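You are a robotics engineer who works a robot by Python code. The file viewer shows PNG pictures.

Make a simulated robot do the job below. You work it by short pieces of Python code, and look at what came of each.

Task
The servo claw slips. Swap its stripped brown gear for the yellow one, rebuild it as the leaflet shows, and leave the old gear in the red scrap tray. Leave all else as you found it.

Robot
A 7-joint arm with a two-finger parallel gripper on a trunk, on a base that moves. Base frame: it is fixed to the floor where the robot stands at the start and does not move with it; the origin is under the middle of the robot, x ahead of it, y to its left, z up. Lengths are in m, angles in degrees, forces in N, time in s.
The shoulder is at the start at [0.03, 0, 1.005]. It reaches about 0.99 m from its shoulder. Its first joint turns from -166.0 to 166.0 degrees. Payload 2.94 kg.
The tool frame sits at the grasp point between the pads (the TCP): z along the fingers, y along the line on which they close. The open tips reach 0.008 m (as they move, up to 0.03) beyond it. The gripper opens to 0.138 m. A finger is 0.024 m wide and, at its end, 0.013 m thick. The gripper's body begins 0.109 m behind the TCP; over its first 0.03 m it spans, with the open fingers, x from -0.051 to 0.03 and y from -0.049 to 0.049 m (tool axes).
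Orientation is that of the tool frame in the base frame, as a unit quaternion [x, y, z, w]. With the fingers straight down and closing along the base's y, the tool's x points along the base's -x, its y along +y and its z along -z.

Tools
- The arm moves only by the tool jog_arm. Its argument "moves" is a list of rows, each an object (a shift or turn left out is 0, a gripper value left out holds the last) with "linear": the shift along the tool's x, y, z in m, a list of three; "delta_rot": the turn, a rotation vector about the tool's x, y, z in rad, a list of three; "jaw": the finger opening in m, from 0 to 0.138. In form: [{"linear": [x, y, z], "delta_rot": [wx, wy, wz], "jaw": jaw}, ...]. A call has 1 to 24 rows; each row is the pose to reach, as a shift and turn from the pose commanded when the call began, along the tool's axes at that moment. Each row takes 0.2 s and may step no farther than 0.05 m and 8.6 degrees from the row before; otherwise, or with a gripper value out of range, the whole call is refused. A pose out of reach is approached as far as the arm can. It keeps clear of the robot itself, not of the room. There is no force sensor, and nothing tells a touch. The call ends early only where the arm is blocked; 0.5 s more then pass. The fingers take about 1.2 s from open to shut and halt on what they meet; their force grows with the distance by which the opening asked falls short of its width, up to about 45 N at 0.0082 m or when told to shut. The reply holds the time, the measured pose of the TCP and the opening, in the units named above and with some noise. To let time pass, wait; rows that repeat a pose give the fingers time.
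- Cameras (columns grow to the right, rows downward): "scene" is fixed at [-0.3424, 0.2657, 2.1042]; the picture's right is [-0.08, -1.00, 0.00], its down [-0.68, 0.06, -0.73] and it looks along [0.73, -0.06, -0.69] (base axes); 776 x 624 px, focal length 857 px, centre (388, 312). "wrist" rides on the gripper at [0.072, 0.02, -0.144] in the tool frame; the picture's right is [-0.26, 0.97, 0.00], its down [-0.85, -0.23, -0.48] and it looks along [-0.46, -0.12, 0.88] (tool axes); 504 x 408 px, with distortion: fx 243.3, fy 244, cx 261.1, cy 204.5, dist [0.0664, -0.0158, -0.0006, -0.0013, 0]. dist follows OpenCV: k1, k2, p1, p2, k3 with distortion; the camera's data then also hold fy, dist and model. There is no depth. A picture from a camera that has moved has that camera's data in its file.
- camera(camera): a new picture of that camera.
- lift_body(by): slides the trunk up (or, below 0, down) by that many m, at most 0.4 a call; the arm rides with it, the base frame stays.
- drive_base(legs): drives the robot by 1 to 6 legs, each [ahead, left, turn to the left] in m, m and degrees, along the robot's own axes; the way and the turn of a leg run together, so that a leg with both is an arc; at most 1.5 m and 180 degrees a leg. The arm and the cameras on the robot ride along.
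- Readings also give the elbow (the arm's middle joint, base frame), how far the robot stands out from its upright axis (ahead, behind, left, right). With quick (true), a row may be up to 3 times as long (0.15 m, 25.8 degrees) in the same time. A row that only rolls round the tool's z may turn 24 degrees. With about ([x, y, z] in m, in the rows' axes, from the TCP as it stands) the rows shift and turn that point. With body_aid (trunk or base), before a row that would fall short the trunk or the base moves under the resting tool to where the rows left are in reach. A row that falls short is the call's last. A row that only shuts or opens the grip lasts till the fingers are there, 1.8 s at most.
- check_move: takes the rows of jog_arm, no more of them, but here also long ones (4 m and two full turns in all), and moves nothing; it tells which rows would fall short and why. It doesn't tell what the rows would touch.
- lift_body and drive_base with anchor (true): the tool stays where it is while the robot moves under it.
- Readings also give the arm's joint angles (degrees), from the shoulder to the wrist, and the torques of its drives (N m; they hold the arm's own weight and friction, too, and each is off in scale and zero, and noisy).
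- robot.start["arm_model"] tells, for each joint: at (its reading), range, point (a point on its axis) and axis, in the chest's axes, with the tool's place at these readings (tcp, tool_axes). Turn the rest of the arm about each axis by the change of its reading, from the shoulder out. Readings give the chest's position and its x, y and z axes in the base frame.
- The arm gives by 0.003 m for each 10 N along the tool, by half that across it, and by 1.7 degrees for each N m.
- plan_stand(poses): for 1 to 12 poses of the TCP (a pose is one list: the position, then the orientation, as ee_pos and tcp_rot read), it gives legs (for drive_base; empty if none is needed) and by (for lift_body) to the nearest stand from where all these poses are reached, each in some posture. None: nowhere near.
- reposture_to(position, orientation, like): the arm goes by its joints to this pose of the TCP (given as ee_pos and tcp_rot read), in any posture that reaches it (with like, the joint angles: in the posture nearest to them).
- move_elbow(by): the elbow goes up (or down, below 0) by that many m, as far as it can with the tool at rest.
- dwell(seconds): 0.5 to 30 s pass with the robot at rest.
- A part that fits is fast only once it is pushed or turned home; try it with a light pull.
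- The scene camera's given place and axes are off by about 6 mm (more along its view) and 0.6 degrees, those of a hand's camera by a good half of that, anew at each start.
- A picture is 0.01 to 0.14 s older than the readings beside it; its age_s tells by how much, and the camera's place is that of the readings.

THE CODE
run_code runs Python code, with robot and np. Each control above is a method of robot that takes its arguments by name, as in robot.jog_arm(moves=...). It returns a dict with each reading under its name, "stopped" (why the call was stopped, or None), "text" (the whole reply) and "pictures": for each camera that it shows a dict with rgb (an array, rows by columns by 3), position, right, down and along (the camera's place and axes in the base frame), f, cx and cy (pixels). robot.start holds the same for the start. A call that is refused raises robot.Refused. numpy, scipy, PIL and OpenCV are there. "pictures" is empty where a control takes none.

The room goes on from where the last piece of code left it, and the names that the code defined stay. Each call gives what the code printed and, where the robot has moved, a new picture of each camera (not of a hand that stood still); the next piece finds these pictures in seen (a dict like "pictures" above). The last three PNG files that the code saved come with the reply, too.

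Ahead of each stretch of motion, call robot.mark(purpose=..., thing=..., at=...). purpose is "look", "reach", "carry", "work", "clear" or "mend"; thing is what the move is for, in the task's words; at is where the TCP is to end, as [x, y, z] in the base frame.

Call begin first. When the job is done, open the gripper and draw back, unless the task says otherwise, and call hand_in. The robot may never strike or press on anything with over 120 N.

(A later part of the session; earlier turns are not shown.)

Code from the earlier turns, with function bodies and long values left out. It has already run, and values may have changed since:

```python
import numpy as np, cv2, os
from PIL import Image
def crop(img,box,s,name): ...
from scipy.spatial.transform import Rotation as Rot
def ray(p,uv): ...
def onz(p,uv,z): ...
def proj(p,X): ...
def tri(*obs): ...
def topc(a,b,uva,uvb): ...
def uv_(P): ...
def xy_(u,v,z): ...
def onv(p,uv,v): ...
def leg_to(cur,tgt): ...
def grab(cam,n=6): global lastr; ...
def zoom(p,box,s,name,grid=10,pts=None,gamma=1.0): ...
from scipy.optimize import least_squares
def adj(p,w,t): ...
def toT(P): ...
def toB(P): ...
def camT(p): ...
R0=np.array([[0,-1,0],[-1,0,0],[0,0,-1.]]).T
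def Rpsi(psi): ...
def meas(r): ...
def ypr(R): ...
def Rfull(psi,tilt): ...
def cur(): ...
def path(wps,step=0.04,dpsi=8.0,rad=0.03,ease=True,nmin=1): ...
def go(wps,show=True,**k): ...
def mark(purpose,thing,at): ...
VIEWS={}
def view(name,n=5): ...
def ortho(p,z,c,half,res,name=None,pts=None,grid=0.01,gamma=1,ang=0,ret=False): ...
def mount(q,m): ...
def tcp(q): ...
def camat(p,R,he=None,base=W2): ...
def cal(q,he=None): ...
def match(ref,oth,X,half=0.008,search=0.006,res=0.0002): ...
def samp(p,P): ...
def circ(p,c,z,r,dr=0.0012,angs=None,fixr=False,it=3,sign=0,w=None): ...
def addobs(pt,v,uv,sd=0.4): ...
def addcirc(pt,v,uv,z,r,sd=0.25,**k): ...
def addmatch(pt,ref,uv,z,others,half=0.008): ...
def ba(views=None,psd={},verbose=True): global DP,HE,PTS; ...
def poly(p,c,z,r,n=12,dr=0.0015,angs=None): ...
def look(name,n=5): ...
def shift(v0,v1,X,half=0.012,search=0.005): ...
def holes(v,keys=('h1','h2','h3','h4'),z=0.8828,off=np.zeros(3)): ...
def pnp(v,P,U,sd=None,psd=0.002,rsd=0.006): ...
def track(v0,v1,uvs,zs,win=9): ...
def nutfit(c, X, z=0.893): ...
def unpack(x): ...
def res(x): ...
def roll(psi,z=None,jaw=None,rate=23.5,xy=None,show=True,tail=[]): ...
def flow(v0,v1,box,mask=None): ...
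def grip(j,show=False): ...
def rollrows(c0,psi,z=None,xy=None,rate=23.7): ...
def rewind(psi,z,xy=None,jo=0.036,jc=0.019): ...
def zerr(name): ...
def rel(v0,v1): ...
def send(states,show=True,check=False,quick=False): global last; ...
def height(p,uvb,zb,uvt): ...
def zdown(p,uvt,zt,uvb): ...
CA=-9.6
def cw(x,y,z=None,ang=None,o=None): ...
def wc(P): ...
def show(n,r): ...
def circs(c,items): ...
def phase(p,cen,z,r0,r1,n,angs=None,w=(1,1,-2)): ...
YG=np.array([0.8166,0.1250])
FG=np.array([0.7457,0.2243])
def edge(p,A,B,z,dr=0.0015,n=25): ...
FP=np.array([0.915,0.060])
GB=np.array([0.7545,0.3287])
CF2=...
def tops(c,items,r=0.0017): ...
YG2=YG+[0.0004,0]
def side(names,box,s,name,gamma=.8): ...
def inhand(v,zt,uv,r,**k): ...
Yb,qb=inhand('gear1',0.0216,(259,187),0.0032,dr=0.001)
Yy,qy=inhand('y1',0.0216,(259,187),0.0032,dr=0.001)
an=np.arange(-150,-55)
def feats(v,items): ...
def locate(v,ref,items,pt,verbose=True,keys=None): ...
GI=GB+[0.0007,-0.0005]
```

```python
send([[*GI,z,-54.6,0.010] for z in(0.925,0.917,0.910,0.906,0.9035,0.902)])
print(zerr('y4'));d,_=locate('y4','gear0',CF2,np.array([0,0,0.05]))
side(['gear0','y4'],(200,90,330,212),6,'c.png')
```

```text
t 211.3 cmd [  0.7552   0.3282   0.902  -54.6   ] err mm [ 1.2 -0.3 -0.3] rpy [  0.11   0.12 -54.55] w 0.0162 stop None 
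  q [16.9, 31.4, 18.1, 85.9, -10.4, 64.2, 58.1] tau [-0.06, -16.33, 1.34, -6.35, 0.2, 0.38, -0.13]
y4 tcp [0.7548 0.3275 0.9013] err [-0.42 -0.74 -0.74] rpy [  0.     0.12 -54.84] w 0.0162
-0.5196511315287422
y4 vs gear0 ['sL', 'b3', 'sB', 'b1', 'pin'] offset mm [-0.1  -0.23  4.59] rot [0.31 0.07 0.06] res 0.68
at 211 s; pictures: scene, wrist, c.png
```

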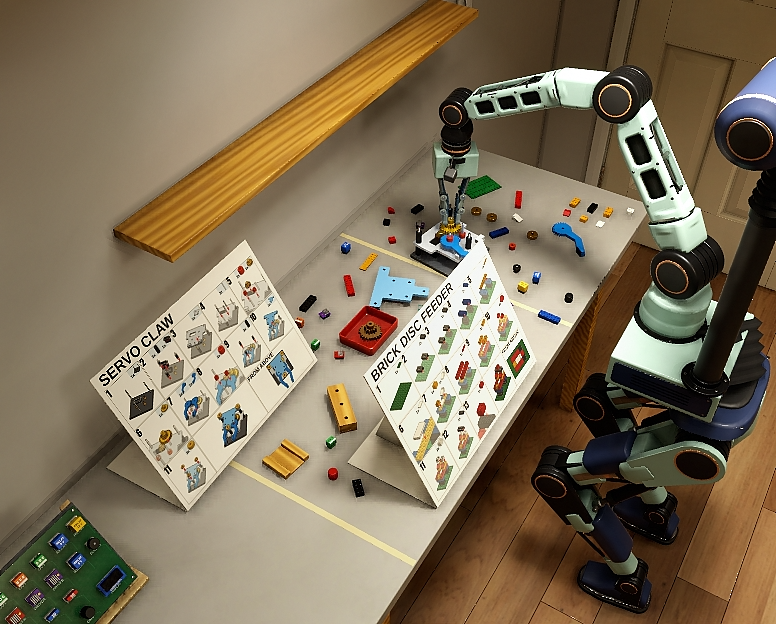

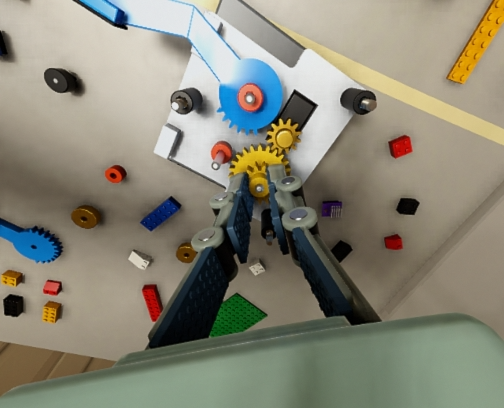

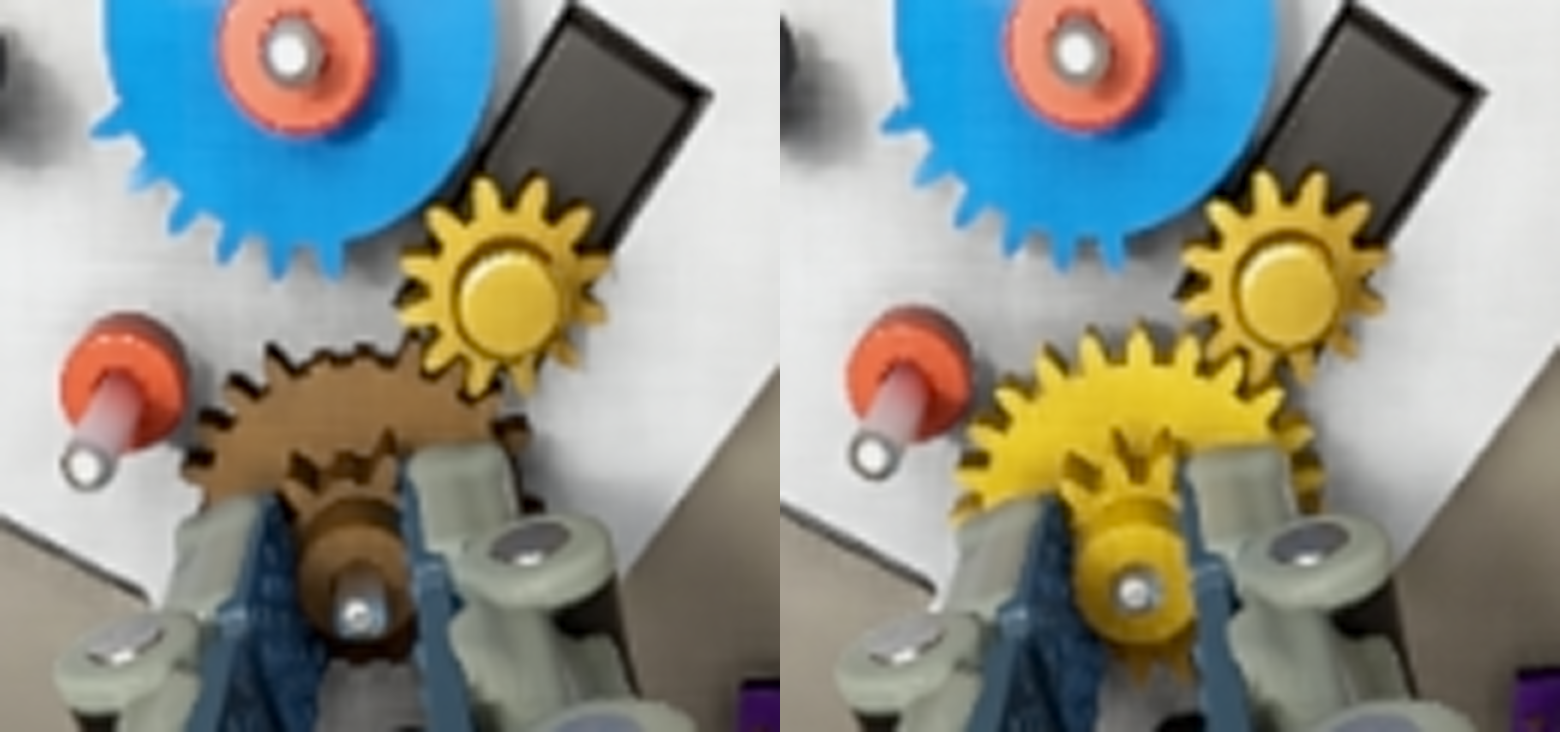

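```python
send([[*GI,z,-54.6,0.010] for z in(0.899,0.8965,0.8952)])
print(zerr('y5'));d,_=locate('y5','gear0',CF2,np.array([0,0,0.05]))
side(['gear0','y5'],(200,90,330,212),6,'c.png')
```

```text
t 212.1 cmd [  0.7552   0.3282   0.8952 -54.6   ] err mm [-0.5  0.4  0.8] rpy [ -0.     0.11 -54.55] w 0.0162 stop None 
  q [16.8, 31.9, 17.9, 86.1, -10.5, 63.6, 58.1] tau [0.11, -15.05, 1.34, -5.8, 0.23, 0.1, -0.15]
y5 tcp [0.7556 0.328  0.8959] err [ 0.36 -0.16  0.7 ] rpy [  0.09   0.05 -54.7 ] w 0.0162
0.7499072405265927
y5 vs gear0 ['sL', 'b3', 'sB', 'b1', 'pin'] offset mm [ 0.15  0.02 -1.15] rot [0.31 0.   0.15] res 0.38
at 212 s; pictures: scene, wrist, c.png
```

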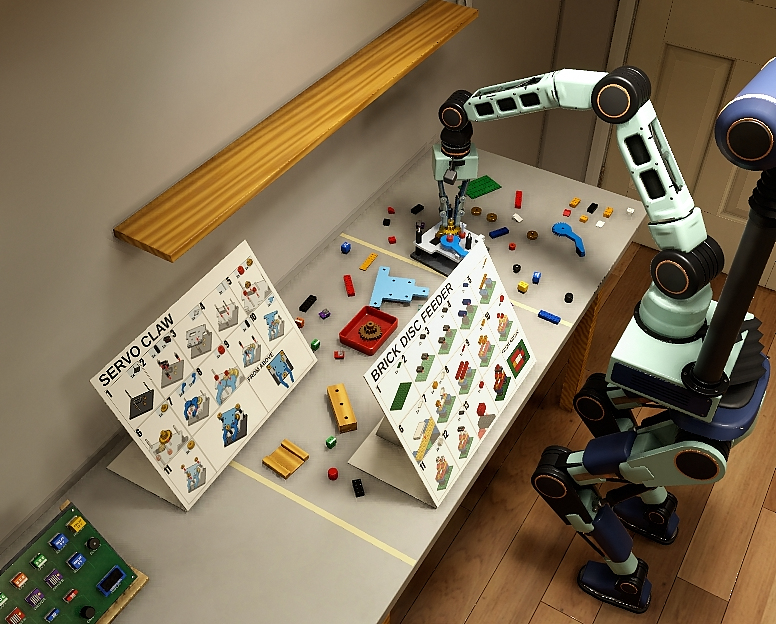

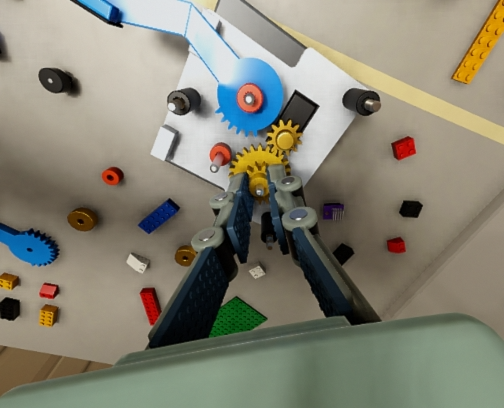

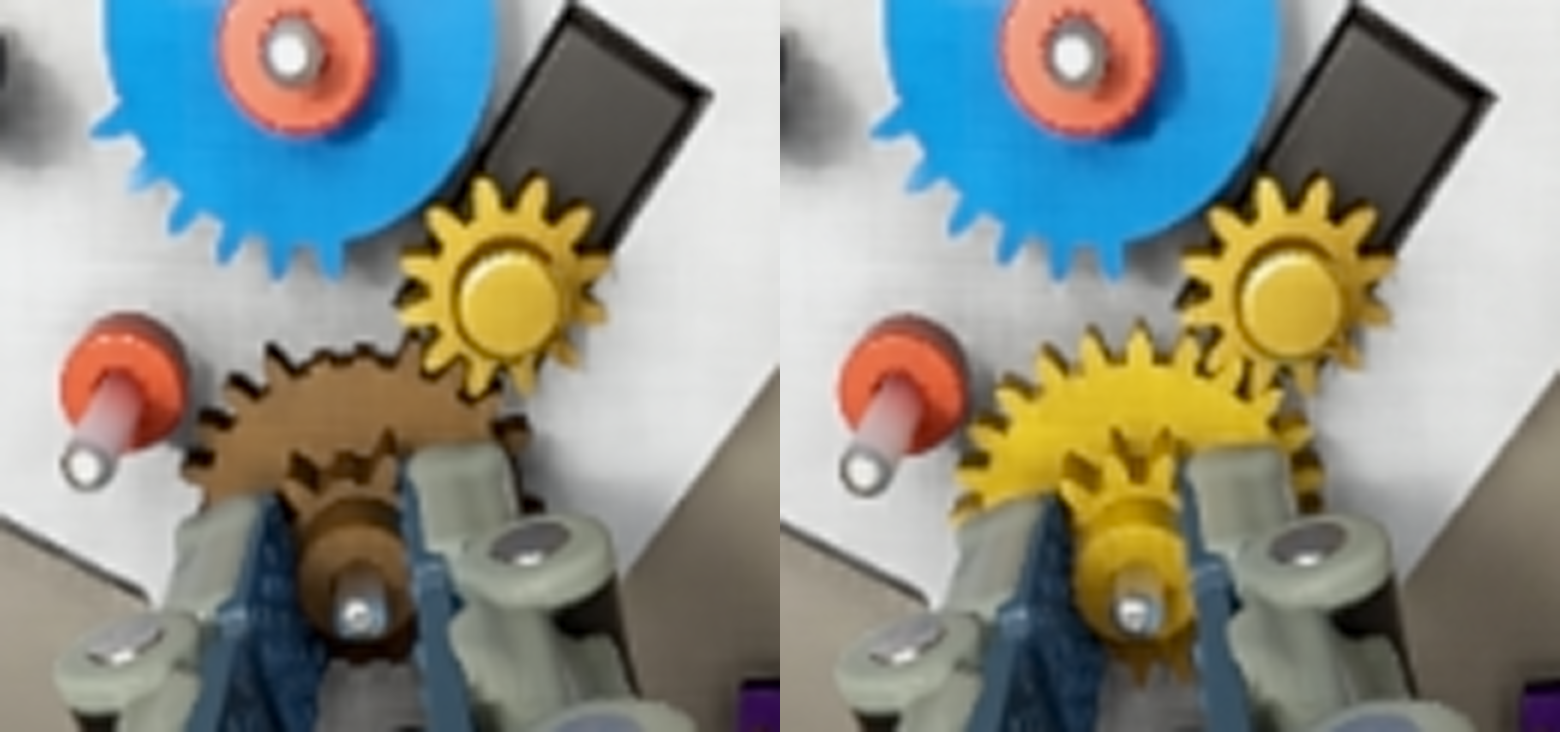

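```python
mark('clear','yellow gear',[*GB,0.93])
send([[*GB,0.8965,-54.6,0.010],[*GB,0.8965,-54.6,0.026]],show=False)
c=look('y6',8)
X=circ(c,cw(24,36),0.876,0.0078,dr=.001)[0]
print('wheel',(phase(c,X,0.856,0.0232,0.025,24,angs=np.arange(-170,-100))[0]-CA)%15,'pinion',(phase(c,X,0.8657,0.011,0.013,12,w=(1,1,1),angs=np.arange(-200,-100))[0]-CA)%30)
side(['y5','y6'],(200,90,330,212),6,'c.png')
mark('reach','right claw finger',[*FP,0.830])
st=path([[*GB,0.925,-54.6,0.026],[0.77,0.30,0.95,-35,0.026],[0.905,0.075,0.92,110,0.027],[*FP,0.86,120,0.027]],step=0.03,dpsi=14,rad=0.025)
send(st+[st[-1]],quick=True)
c=look('fin4')
for v in('fin3','fin4'):
    q=cal(v);p,R=tcp(VIEWS[v]);X=onz(cal('fin3'),(187.2,114),0.8057)
    Y,r,e,ok=circ(q,X,0.8057,0.0032,dr=0.0014,sign=1);print(v,Y,(R.T@(Y-p)*1000).round(2),r,e,ok)
```

```text
y6 tcp [0.7529 0.3275 0.8961] err [-1.61 -1.15 -0.36] rpy [ -0.07  -0.09 -54.77] w 0.0259
wheel 1.2800000000000011 pinion 17.98
t 216.6 cmd [  0.915   0.06    0.86  120.   ] err mm [-0.3 -1.9 -2.6] rpy [ -0.1   -0.23 120.07] w 0.0257 stop None 
  q [64.1, 6.4, 28.9, 131.0, -4.3, 43.4, -152.0] tau [-0.32, -8.97, 0.57, -5.55, -0.03, -0.02, -0.05]
fin4 tcp [0.9147 0.0595 0.858 ] err [-0.29 -0.5  -2.05] rpy [ -0.    -0.17 119.97] w 0.0257
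fin3 [0.9519 0.1177 0.8057] [ 59.9  -32.01  24.29] 0.003057362962321 4.852855928362456e-05 1.0
fin4 [0.9516 0.1184 0.8057] [ 61.41 -32.41  52.35] 0.0030499338363782916 5.399187354107127e-05 1.0
at 217 s; pictures: scene, wrist, c.png
```

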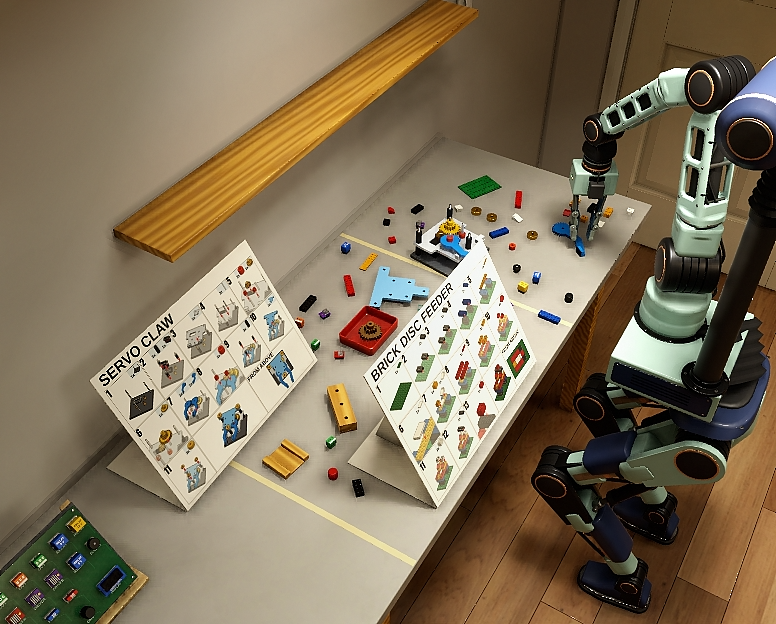

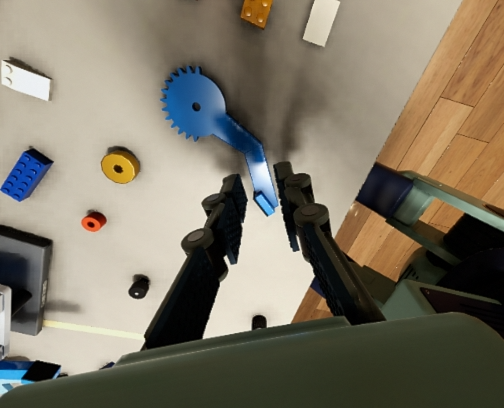

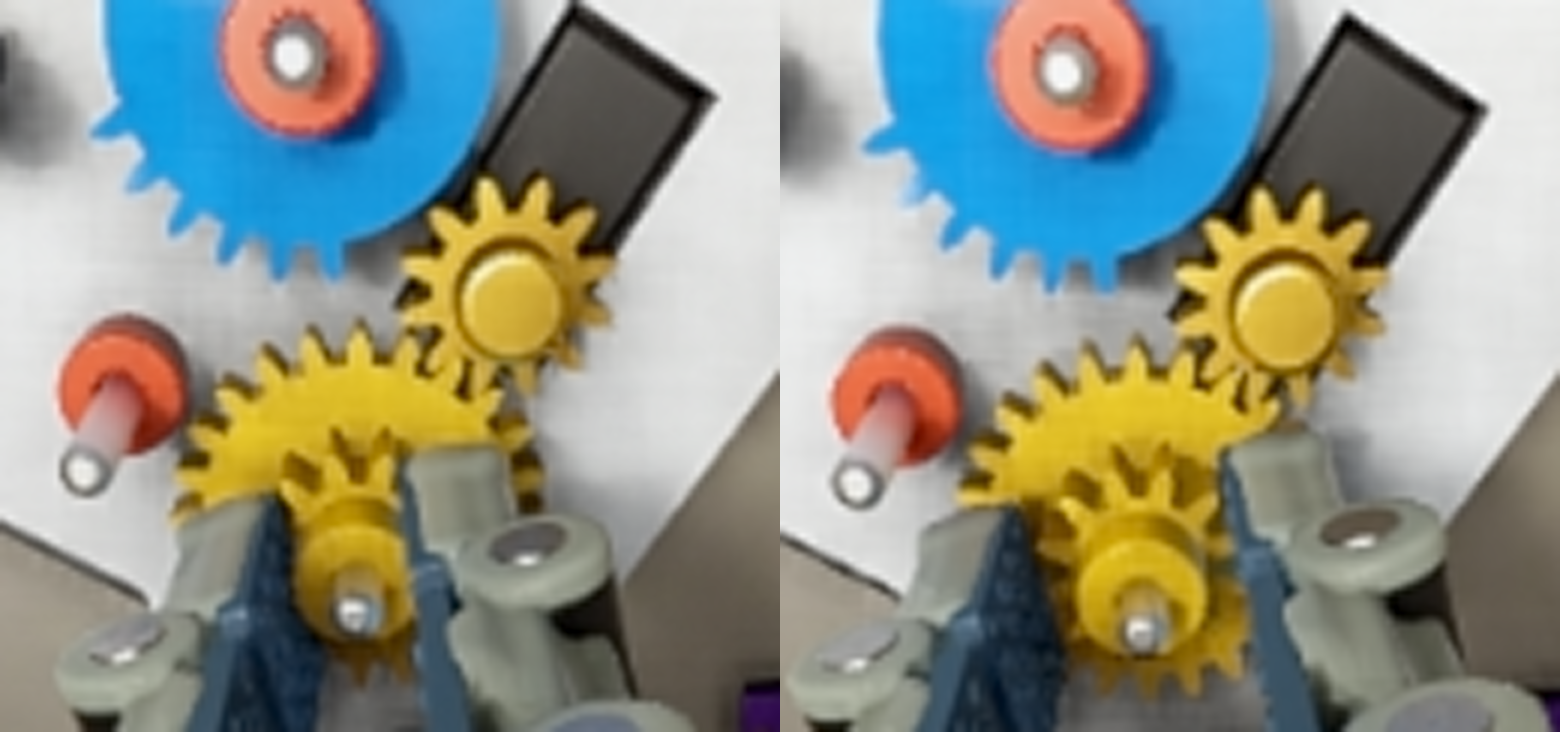

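```python
FP2=FP+[0,-0.0004]
send([[*FP2,0.850,120,0.026],[*FP2,0.837,120,0.026],[*FP2,0.8302,120,0.025],[*FP2,0.8302,120,0.008]])
c=look('fin5',8)
def fingerpose(v,zt=0.024):
    Y,q=inhand(v,zt,(187.3,112.3),0.0031,dr=0.0014,sign=1)
    ph=phase(q,Y,-zt,0.0232,0.025,24,angs=np.arange(-110,60),w=(-1,0,1));print('  teeth',ph);return R0.T@Y,ph[0]
fingerpose('fin1');fingerpose('fin2');fingerpose('fin5')
print(flow('fin2','fin5',(140,60,200,155)),flow('fin2','fin5',(255,205,270,234)))
```

```text
t 218.3 cmd [  0.915    0.0596   0.8302 120.    ] err mm [-1.  -2.1 -1.3] rpy [  0.01  -0.11 120.07] w 0.0169 stop None 
  q [67.6, 10.8, 33.5, 132.6, -9.3, 38.7, -147.0] tau [0.21, -8.8, 0.71, -5.51, 0.1, 0.02, -0.12]
fin5 tcp [0.9122 0.0593 0.8306] err [-2.76 -0.31  0.36] rpy [  0.02  -0.1  119.86] w 0.0169
fin1 in hand [ 60.92 -31.47  24.  ] d 5.85 0.11 1.0 [187.17 112.54]
  teeth (np.float64(3.86), np.float64(50.9))
fin2 in hand [ 60.88 -31.43  24.  ] d 6.05 0.05 1.0 [187.24 112.58]
  teeth (np.float64(4.73), np.float64(54.6))
fin5 in hand [ 62.2  -32.14  24.  ] d 6.04 0.05 1.0 [185.35 110.71]
  teeth (np.float64(5.02), np.float64(58.2))
[-2.03  -1.873] [-0.4   -0.732]
at 218 s; pictures: scene, wrist
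```

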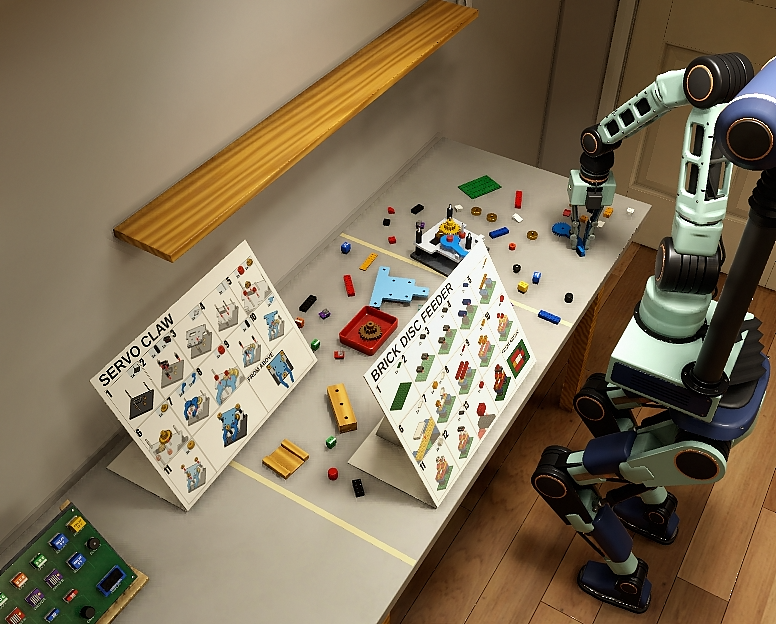

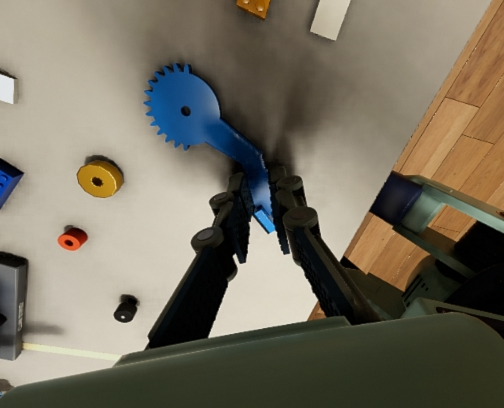

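```python
def inhand_fit(v0,v1,patches,prior=(.003,.003,.0015,.004,.004,.02)):
    q=camat(np.zeros(3),np.eye(3));P=[];U=[]
    for (x,y,h,zt) in patches:
        o,d=ray(q,(x,y));P.append(o+d*(zt-o[2])/d[2]);U.append(np.array([x,y])+flow(v0,v1,(x-h,y-h,x+h+1,y+h+1)))
    P=np.array(P);U=np.array(U)
    res=lambda x:np.r_[((proj(q,Rot.from_rotvec(x[3:]).apply(P-[0,0,.025])+[0,0,.025]+x[:3])-U)/0.1).ravel(),x/np.array(prior)]
    f=least_squares(res,np.zeros(6),loss='soft_l1',x_scale=1e-3);x=f.x;sd=np.sqrt(np.diag(np.linalg.inv(f.jac.T@f.jac)))
    print('shift mm',(x[:3]*1000).round(2),(sd[:3]*1000).round(2),'rot deg',np.degrees(x[3:]).round(2),np.degrees(sd[3:]).round(2),'res',np.abs(f.fun[:-6]).mean().round(2))
    return lambda p:Rot.from_rotvec(x[3:]).apply(np.array(p)-[0,0,.025])+[0,0,.025]+x[:3],x
FPAT=[(183,69,8,.024),(160,79,8,.024),(150,100,8,.024),(155,123,8,.024),(172,143,8,.024),(187,148,6,.024),(187,112,8,.024),(221,118,6,.024),(206,143,6,.024),(259,212,5,.014),(268,231,4,.014)]
mv,xf=inhand_fit('fin2','fin5',FPAT)
H0=np.array([0.0609,-0.03145,0.028]);print((mv(H0)-H0)*1000)
side(['fin2','fin5'],(135,55,295,245),5,'c.png')
```

```text
shift mm [ 1.46  0.02 -1.33] [0.04 0.05 0.12] rot deg [-0.09  0.25 -0.2 ] [0.17 0.19 0.06] res 0.58
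[ 1.366  -0.1806 -1.5447]
at 218 s; pictures: c.png
```

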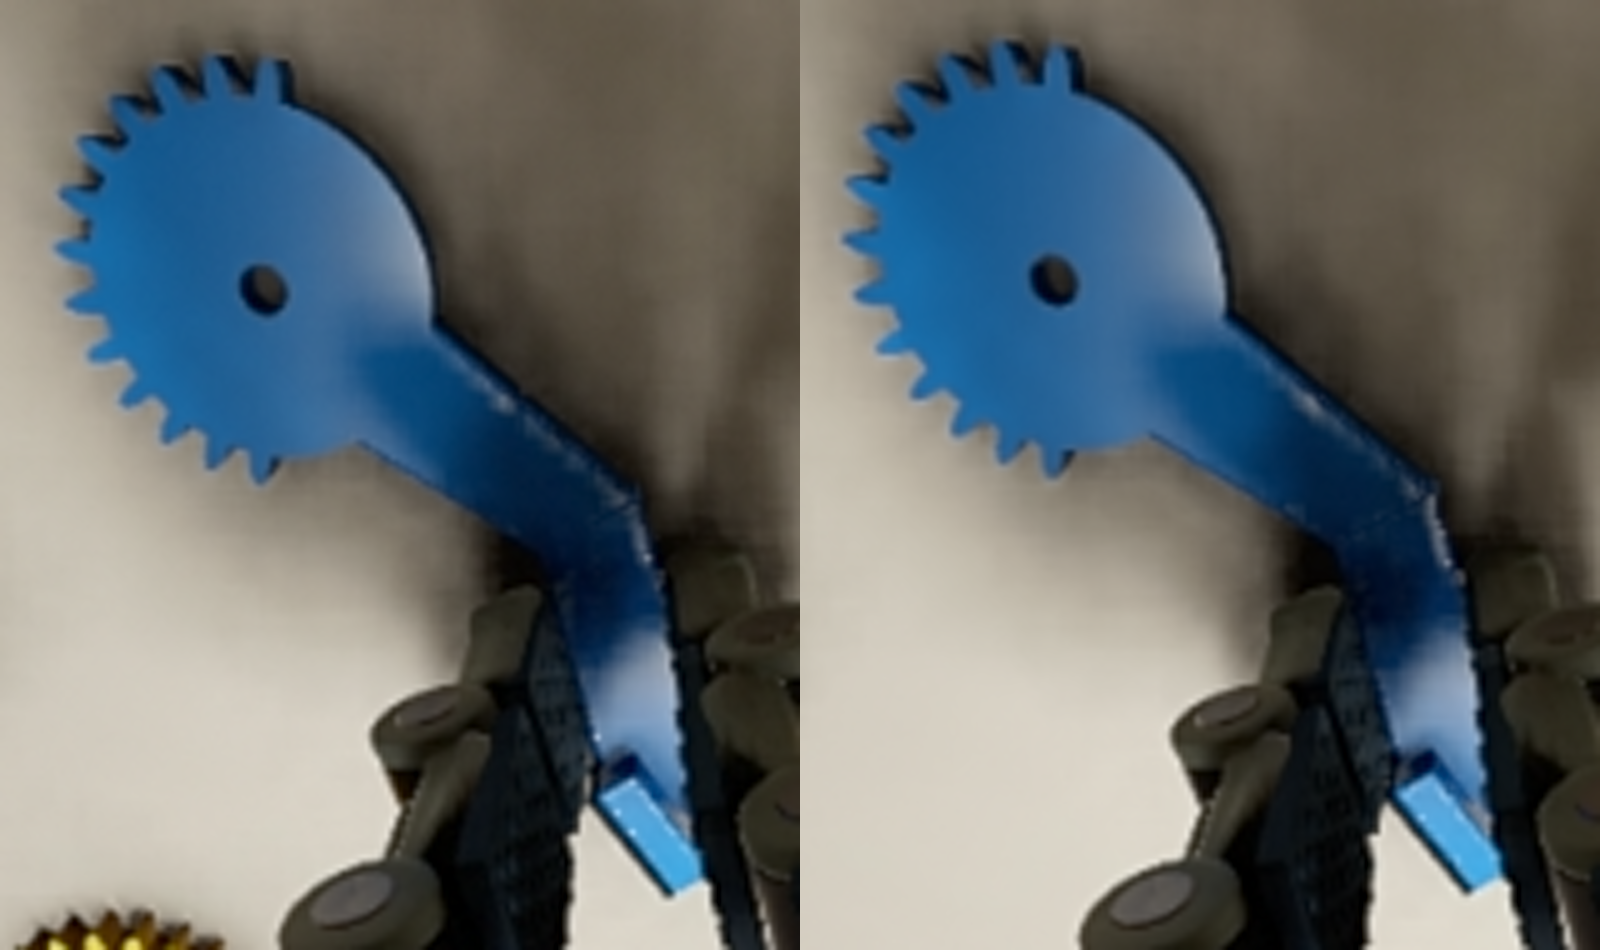

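```python
def locate2(v,ref,items,pt_ref,pt_new,verbose=True,keys=None):
    A=feats(ref,items);B=feats(v,items);ks=[k for k in A if k in B and(keys is None or k in keys)]
    p,R,e=pnp(v,[A[k][0] for k in ks],[B[k][1] for k in ks],sd=[.15]*len(ks),psd=0.001,rsd=0.003)
    p0,R_0=tcp(VIEWS[ref]);d=(p+R@pt_new)-(p0+R_0@pt_ref);rot=np.degrees(Rot.from_matrix(R@R_0.T).as_rotvec())
    if verbose:print(v,'vs',ref,ks,'offset mm',(d*1000).round(2),'rot',rot.round(2),'res',round(e,2))
    return d,rot
CF3=dict(sL=(cw(-24,0),0.876,0.0079),b3=(cw(0,-36),0.8768,0.007),hub=(cw(24,36),0.876,0.0078),pin=(cw(-12,35.5),0.866,0.006))
locate2('fin1','fin0',CF3,H0,H0)
hole_w=np.r_[FG,0]+Rpsi(151.2)@H0
PSF=151.05
FI=(hole_w-Rpsi(PSF)@mv(H0))[:2];print(FI,FG)
mark('carry','right claw finger',[*FI,0.888])
go([[*FP2,0.90],[0.88,0.095,0.94,127],[*FI,0.945,PSF],[*FI,0.9205]],step=0.028,rad=0.025,show=False)
send([cur()])
c=look('fin6',8)
mv,xf=inhand_fit('fin1','fin6',FPAT)
d,rot=locate2('fin6','fin0',CF3,H0,mv(H0))
side(['fin1','fin6'],(110,20,270,185),5,'c.png')
```

```text
fin1 vs fin0 ['sL', 'hub'] offset mm [-1.08  0.31 31.28] rot [-0.06  0.01 -0.01] res 0.24
[0.745 0.223] [0.7457 0.2243]
t 221.7 cmd [  0.745    0.223    0.9205 151.05  ] err mm [-2.6 -0.5 -1.1] rpy [  0.     0.   151.08] w 0.0169 stop None 
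  q [44.2, 19.2, 48.5, 107.9, -16.5, 60.1, -139.8] tau [0.38, -11.09, 2.33, -6.86, 0.08, 0.04, -0.13]
fin6 tcp [0.7427 0.2216 0.9193] err [-2.29 -1.47 -1.22] rpy [ -0.01   0.03 150.94] w 0.0169
shift mm [ 1.49 -0.09 -1.16] [0.04 0.06 0.12] rot deg [ 0.05 -0.18 -0.45] [0.21 0.2  0.06] res 3.41
fin6 vs fin0 ['sL', 'b3', 'hub'] offset mm [-2.61 -0.83 29.24] rot [-0.2   0.09 -0.27] res 0.9
at 222 s; pictures: scene, wrist, c.png
```

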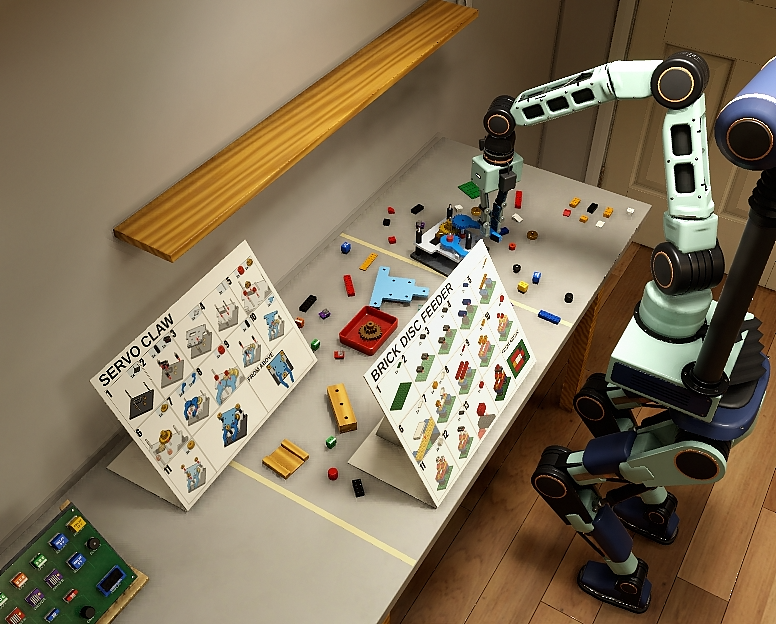

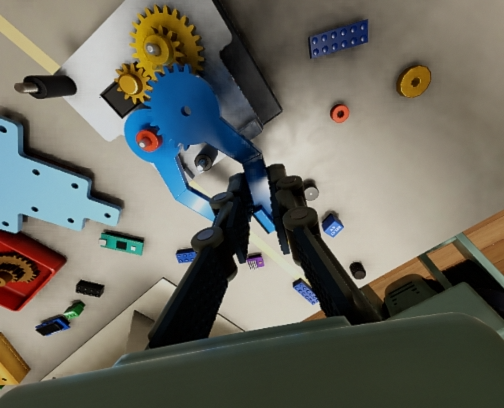

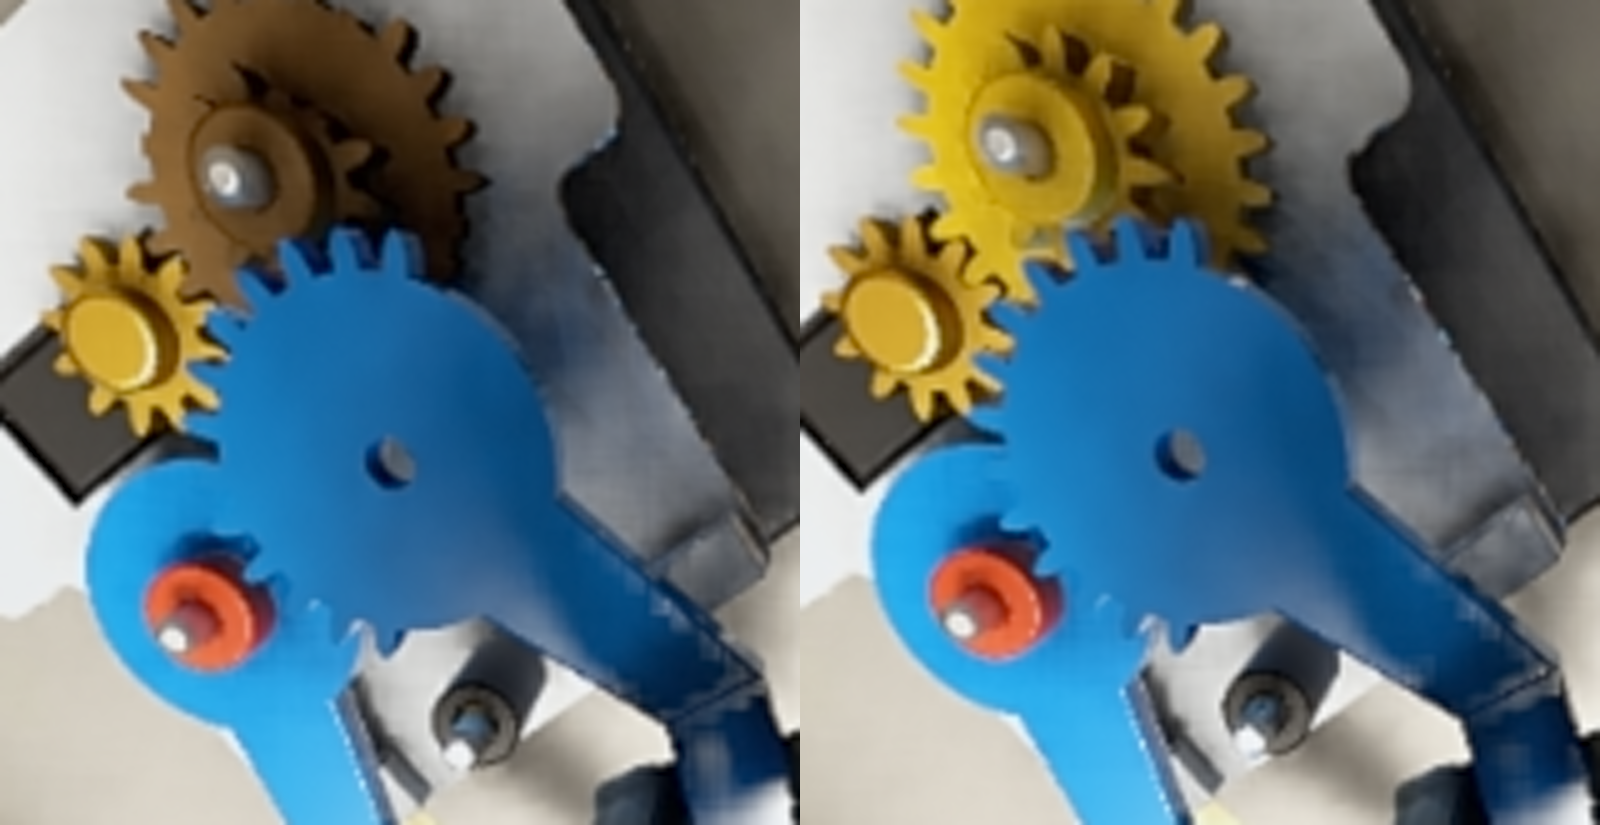

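```python
mv,xf=inhand_fit('fin2','fin5',FPAT);H1=mv(H0)
fingerpose('fin6')
def gearphase(v):
    q=cal(v);X=circ(q,cw(24,36),0.876,0.0078,dr=.0015)[0]
    print('wheel',(phase(q,X,0.856,0.0232,0.025,24,angs=np.arange(-20,130))[0]-CA)%15)
gearphase('fin6')
FI=FI+[0.0019,0.0007]
send([[*FI,0.9203,151.2,0.008]]*2)
c=look('fin7',8)
d,rot=locate2('fin7','fin0',CF3,H0,H1)
```

```text
shift mm [ 1.46  0.02 -1.33] [0.04 0.05 0.12] rot deg [-0.09  0.25 -0.2 ] [0.17 0.19 0.06] res 0.58
fin6 in hand [ 62.08 -31.52  24.  ] d 7.03 0.2 1.0 [186.34 110.65]
  teeth (np.float64(5.31), np.float64(60.4))
wheel 1.0599999999999987
t 222.3 cmd [  0.7469   0.2237   0.9203 151.2   ] err mm [-1.3 -0.9 -0.4] rpy [  0.11  -0.02 151.08] w 0.0169 stop None 
  q [44.3, 19.6, 48.3, 107.5, -16.7, 60.3, -140.0] tau [0.45, -11.36, 2.56, -6.55, 0.09, -0.1, -0.12]
fin7 tcp [0.7449 0.2237 0.919 ] err [-2.05 -0.01 -1.27] rpy [  0.11   0.03 150.8 ] w 0.0169
fin7 vs fin0 ['sL', 'b3', 'hub'] offset mm [ 0.52  0.59 29.41] rot [-0.25  0.11 -0.2 ] res 1.93
at 222 s; pictures: scene, wrist
```

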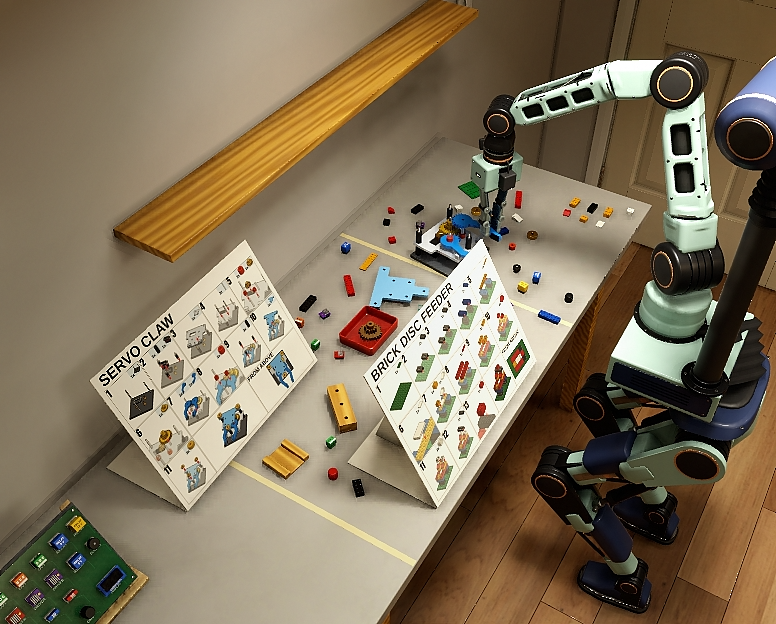

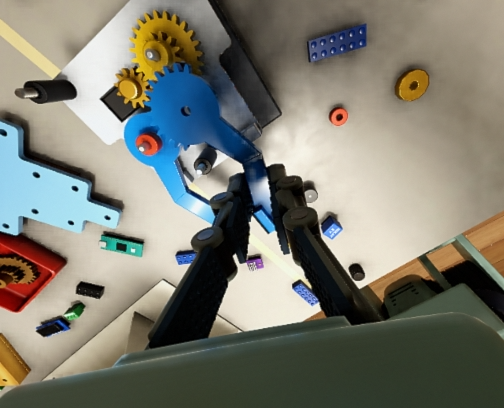

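```python
def locate3(v,ref,pats,verbose=True):
    c0,c1=cal(ref),cal(v);P=[];U=[];ks=[]
    for k,(X,h) in pats.items():
        m0=proj(c0,X)
        m,s=match(c0,c1,np.array(X),h,0.004,res=0.0001)
        if m is not None and s>0.85:P.append(X);U.append(m);ks.append(k)
    p,R,e=pnp(v,P,U,sd=[.15]*len(P),psd=0.001,rsd=0.003)
    if verbose:print(v,'vs',ref,ks,'res',round(e,2),'rpy',ypr(R).round(2))
    return p,R
PAT=dict(aL=(cw(-24,0,0.885),.003),aG=(cw(24,36,0.885),.003),p3=(cw(0,-36,0.889),.003),sL=(cw(-24,0,0.876),.009),pin=(cw(-12,35.5,0.866),.007),
  w1=(cw(-40.5,24.5,0.8475),.004),w2=(cw(-40.5,47.5,0.8475),.004),m1=(cw(66,19,0.8475),.006),m2=(cw(53,18,0.8475),.005),b1=(cw(-58,63.5,0.880),.009),kink=(cw(-47.5,-49,0.8657),.005),disc=(cw(-42,10,0.8657),.005))
aR=tops(cal('f0'),dict(aR=cw(24,0,0.885),aL=cw(-24,0,0.885),aG=cw(24,36,0.885)))['aR']
Yh,_=inhand('fin5',0.0225,(185.4,110.7),0.0031,dr=0.001,sign=1);Hh=R0.T@Yh
Yh0,_=inhand('fin2',0.024,(187.2,112.6),0.0031,dr=0.001,sign=1);Hh0=R0.T@Yh0
for v,h in(('fin0',Hh0),('fin1',Hh0),('fin6',Hh),('fin7',Hh)):
    p,R=locate3(v,'f0',PAT);print('   hole - axle',((p+R@h-aR)*1000).round(2))
```

```text
aR [0.748  0.2931 0.885 ] [23.43 -0.2 ] d 3.33 0.24 1.0
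aL [0.7008 0.3004 0.885 ] [-24.31  -0.9 ] d 3.44 0.05 1.0
aG [0.7543 0.3277 0.885 ] [23.9  34.97] d 3.22 0.05 1.0
fin5 in hand [ 62.29 -31.66  22.5 ] d 5.99 0.05 1.0 [185.36 110.71]
fin2 in hand [ 60.88 -31.43  24.  ] d 6.05 0.05 1.0 [187.25 112.58]
fin0 vs f0 ['aL', 'aG', 'p3', 'sL', 'pin', 'w1', 'w2', 'm1', 'm2', 'kink', 'disc'] res 1.62 rpy [ -0.02  -0.19 151.25]
   hole - axle [ -0.82  -0.67 -19.2 ]
fin1 vs f0 ['aL', 'aG', 'p3', 'sL', 'pin', 'w1', 'w2', 'm1', 'm2', 'b1', 'kink', 'disc'] res 1.19 rpy [ -0.11  -0.15 151.28]
   hole - axle [-1.69 -0.33 12.61]
fin6 vs f0 ['aL', 'p3', 'sL', 'pin', 'w1', 'w2', 'm1', 'm2', 'b1', 'kink', 'disc'] res 1.11 rpy [ -0.1    0.09 151.11]
   hole - axle [-2.51 -1.4  12.51]
fin7 vs f0 ['aL', 'p3', 'sL', 'pin', 'w1', 'w2', 'm1', 'm2', 'b1', 'kink', 'disc'] res 0.91 rpy [ -0.01  -0.05 150.95]
   hole - axle [-0.01  0.02 11.83]
at 222 s; pictures: none, as the robot has not moved
```

```python
FI=FI+[-0.0006,-0.0006]
send([[*FI,z,151.25,0.008] for z in(0.9185,0.9165,0.9145,0.9125)])
print(zerr('fin8'))
p,R=locate3('fin8','f0',PAT);print('   hole - axle',((p+R@Hh-aR)*1000).round(2))
inhand_fit('fin7','fin8',FPAT[6:])
zoom(cal('fin8'),(110,20,270,185),6,'c.png',10,gamma=.7)
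```

```text
t 223.5 cmd [  0.7463   0.2231   0.9125 151.25  ] err mm [ 1.   1.5 -1.1] rpy [  0.     0.   151.08] w 0.0169 stop None 
  q [44.0, 20.1, 47.9, 108.3, -17.4, 59.1, -139.6] tau [-0.55, -11.19, 2.14, -6.58, -0.03, -0.09, -0.05]
fin8 tcp [0.746  0.2232 0.9126] err [-0.35  0.08  0.07] rpy [ -0.01   0.04 150.76] w 0.0169
-0.5158370121446376
fin8 vs f0 ['aL', 'p3', 'sL', 'pin', 'w1', 'w2', 'm1', 'm2', 'b1', 'kink', 'disc'] res 1.28 rpy [ -0.06   0.06 151.11]
   hole - axle [0.76 0.1  4.28]
shift mm [ 0.18  0.06 -0.27] [0.07 0.06 0.17] rot deg [ 0.03 -0.01  0.05] [0.23 0.21 0.09] res 2.34
at 223 s; pictures: scene, wrist, c.png
```

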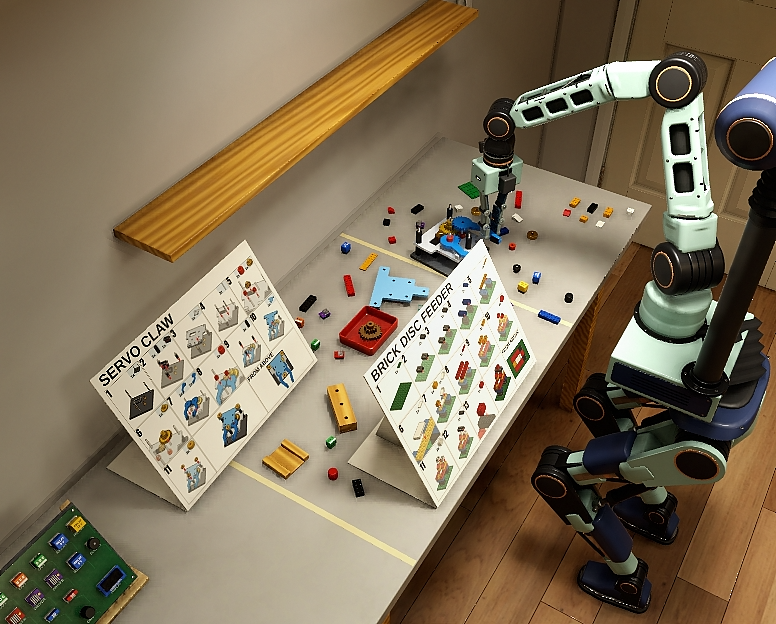

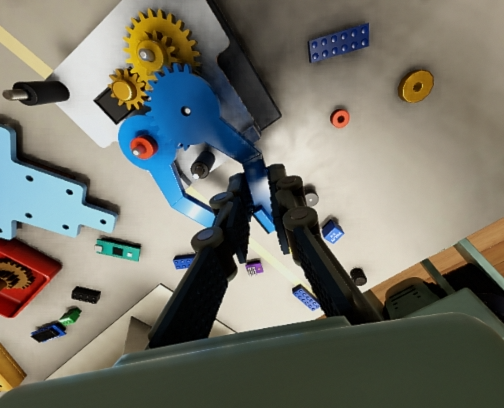

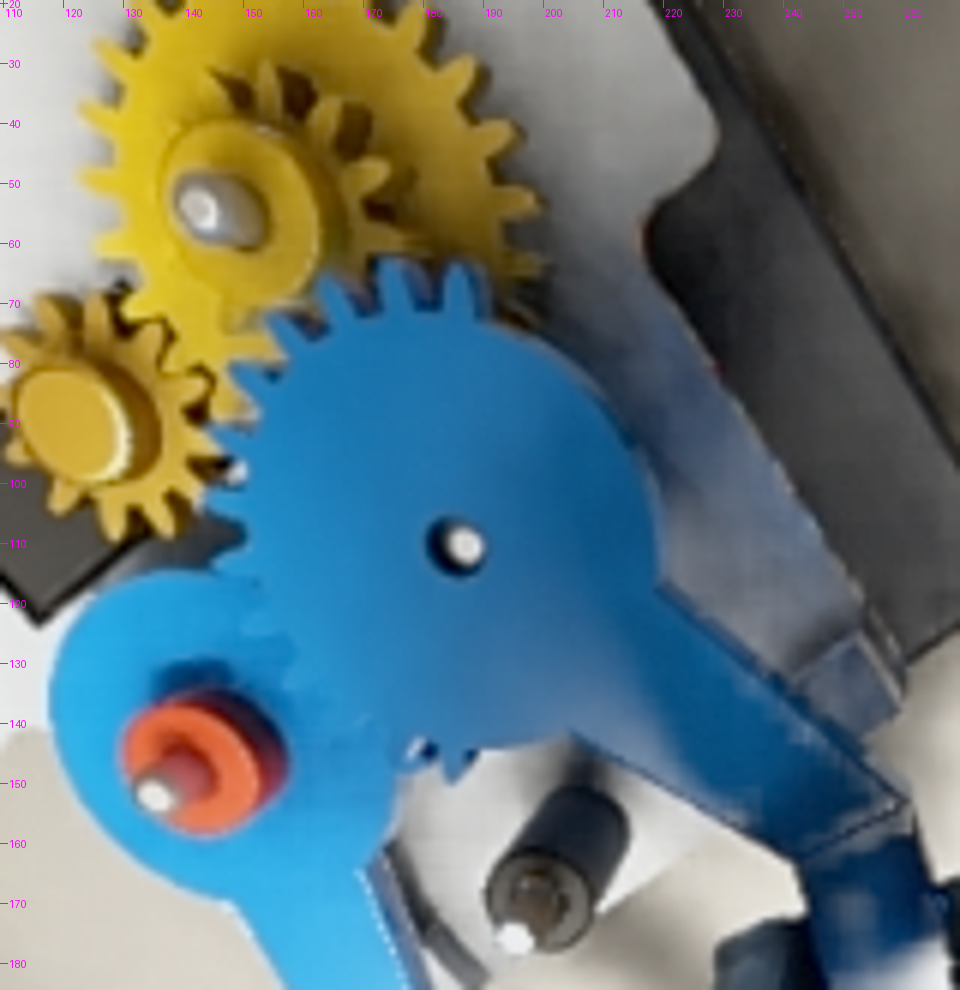

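```python
FI=FI+[-0.0008,-0.0002]
send([[*FI,z,151.25,0.008] for z in(0.9095,0.905,0.901,0.8985)])
print(zerr('fin9'))
p,R=locate3('fin9','fin0',PAT);p0,R_0=tcp(VIEWS['fin0']);print('   hole offset',((p+R@H1-p0-R_0@H0)*1000).round(2),'yaw of finger vs seat',ypr(R)[2]-np.degrees(xf[5])-ypr(R_0)[2])
side(['fin0','fin9'],(95,20,235,170),5.7,'c.png')
```

```text
t 224.5 cmd [  0.7455   0.2229   0.8985 151.25  ] err mm [ 1.2  0.1 -0.9] rpy [  0.     0.   151.08] w 0.0169 stop None 
  q [43.4, 21.2, 47.3, 109.4, -18.4, 57.2, -138.6] tau [0.02, -11.57, 2.3, -6.18, 0.04, -0.08, -0.12]
fin9 tcp [0.7457 0.2221 0.8983] err [ 0.22 -0.79 -0.18] rpy [  0.02   0.02 150.72] w 0.0169
-0.5389925688003006
fin9 vs fin0 ['aL', 'p3', 'sL', 'pin', 'w1', 'w2', 'm1', 'm2', 'kink', 'disc'] res 0.66 rpy [ -0.13   0.04 150.84]
   hole offset [ 1.89 -0.17 10.01] yaw of finger vs seat -0.02608554130776497
at 224 s; pictures: scene, wrist, c.png
```

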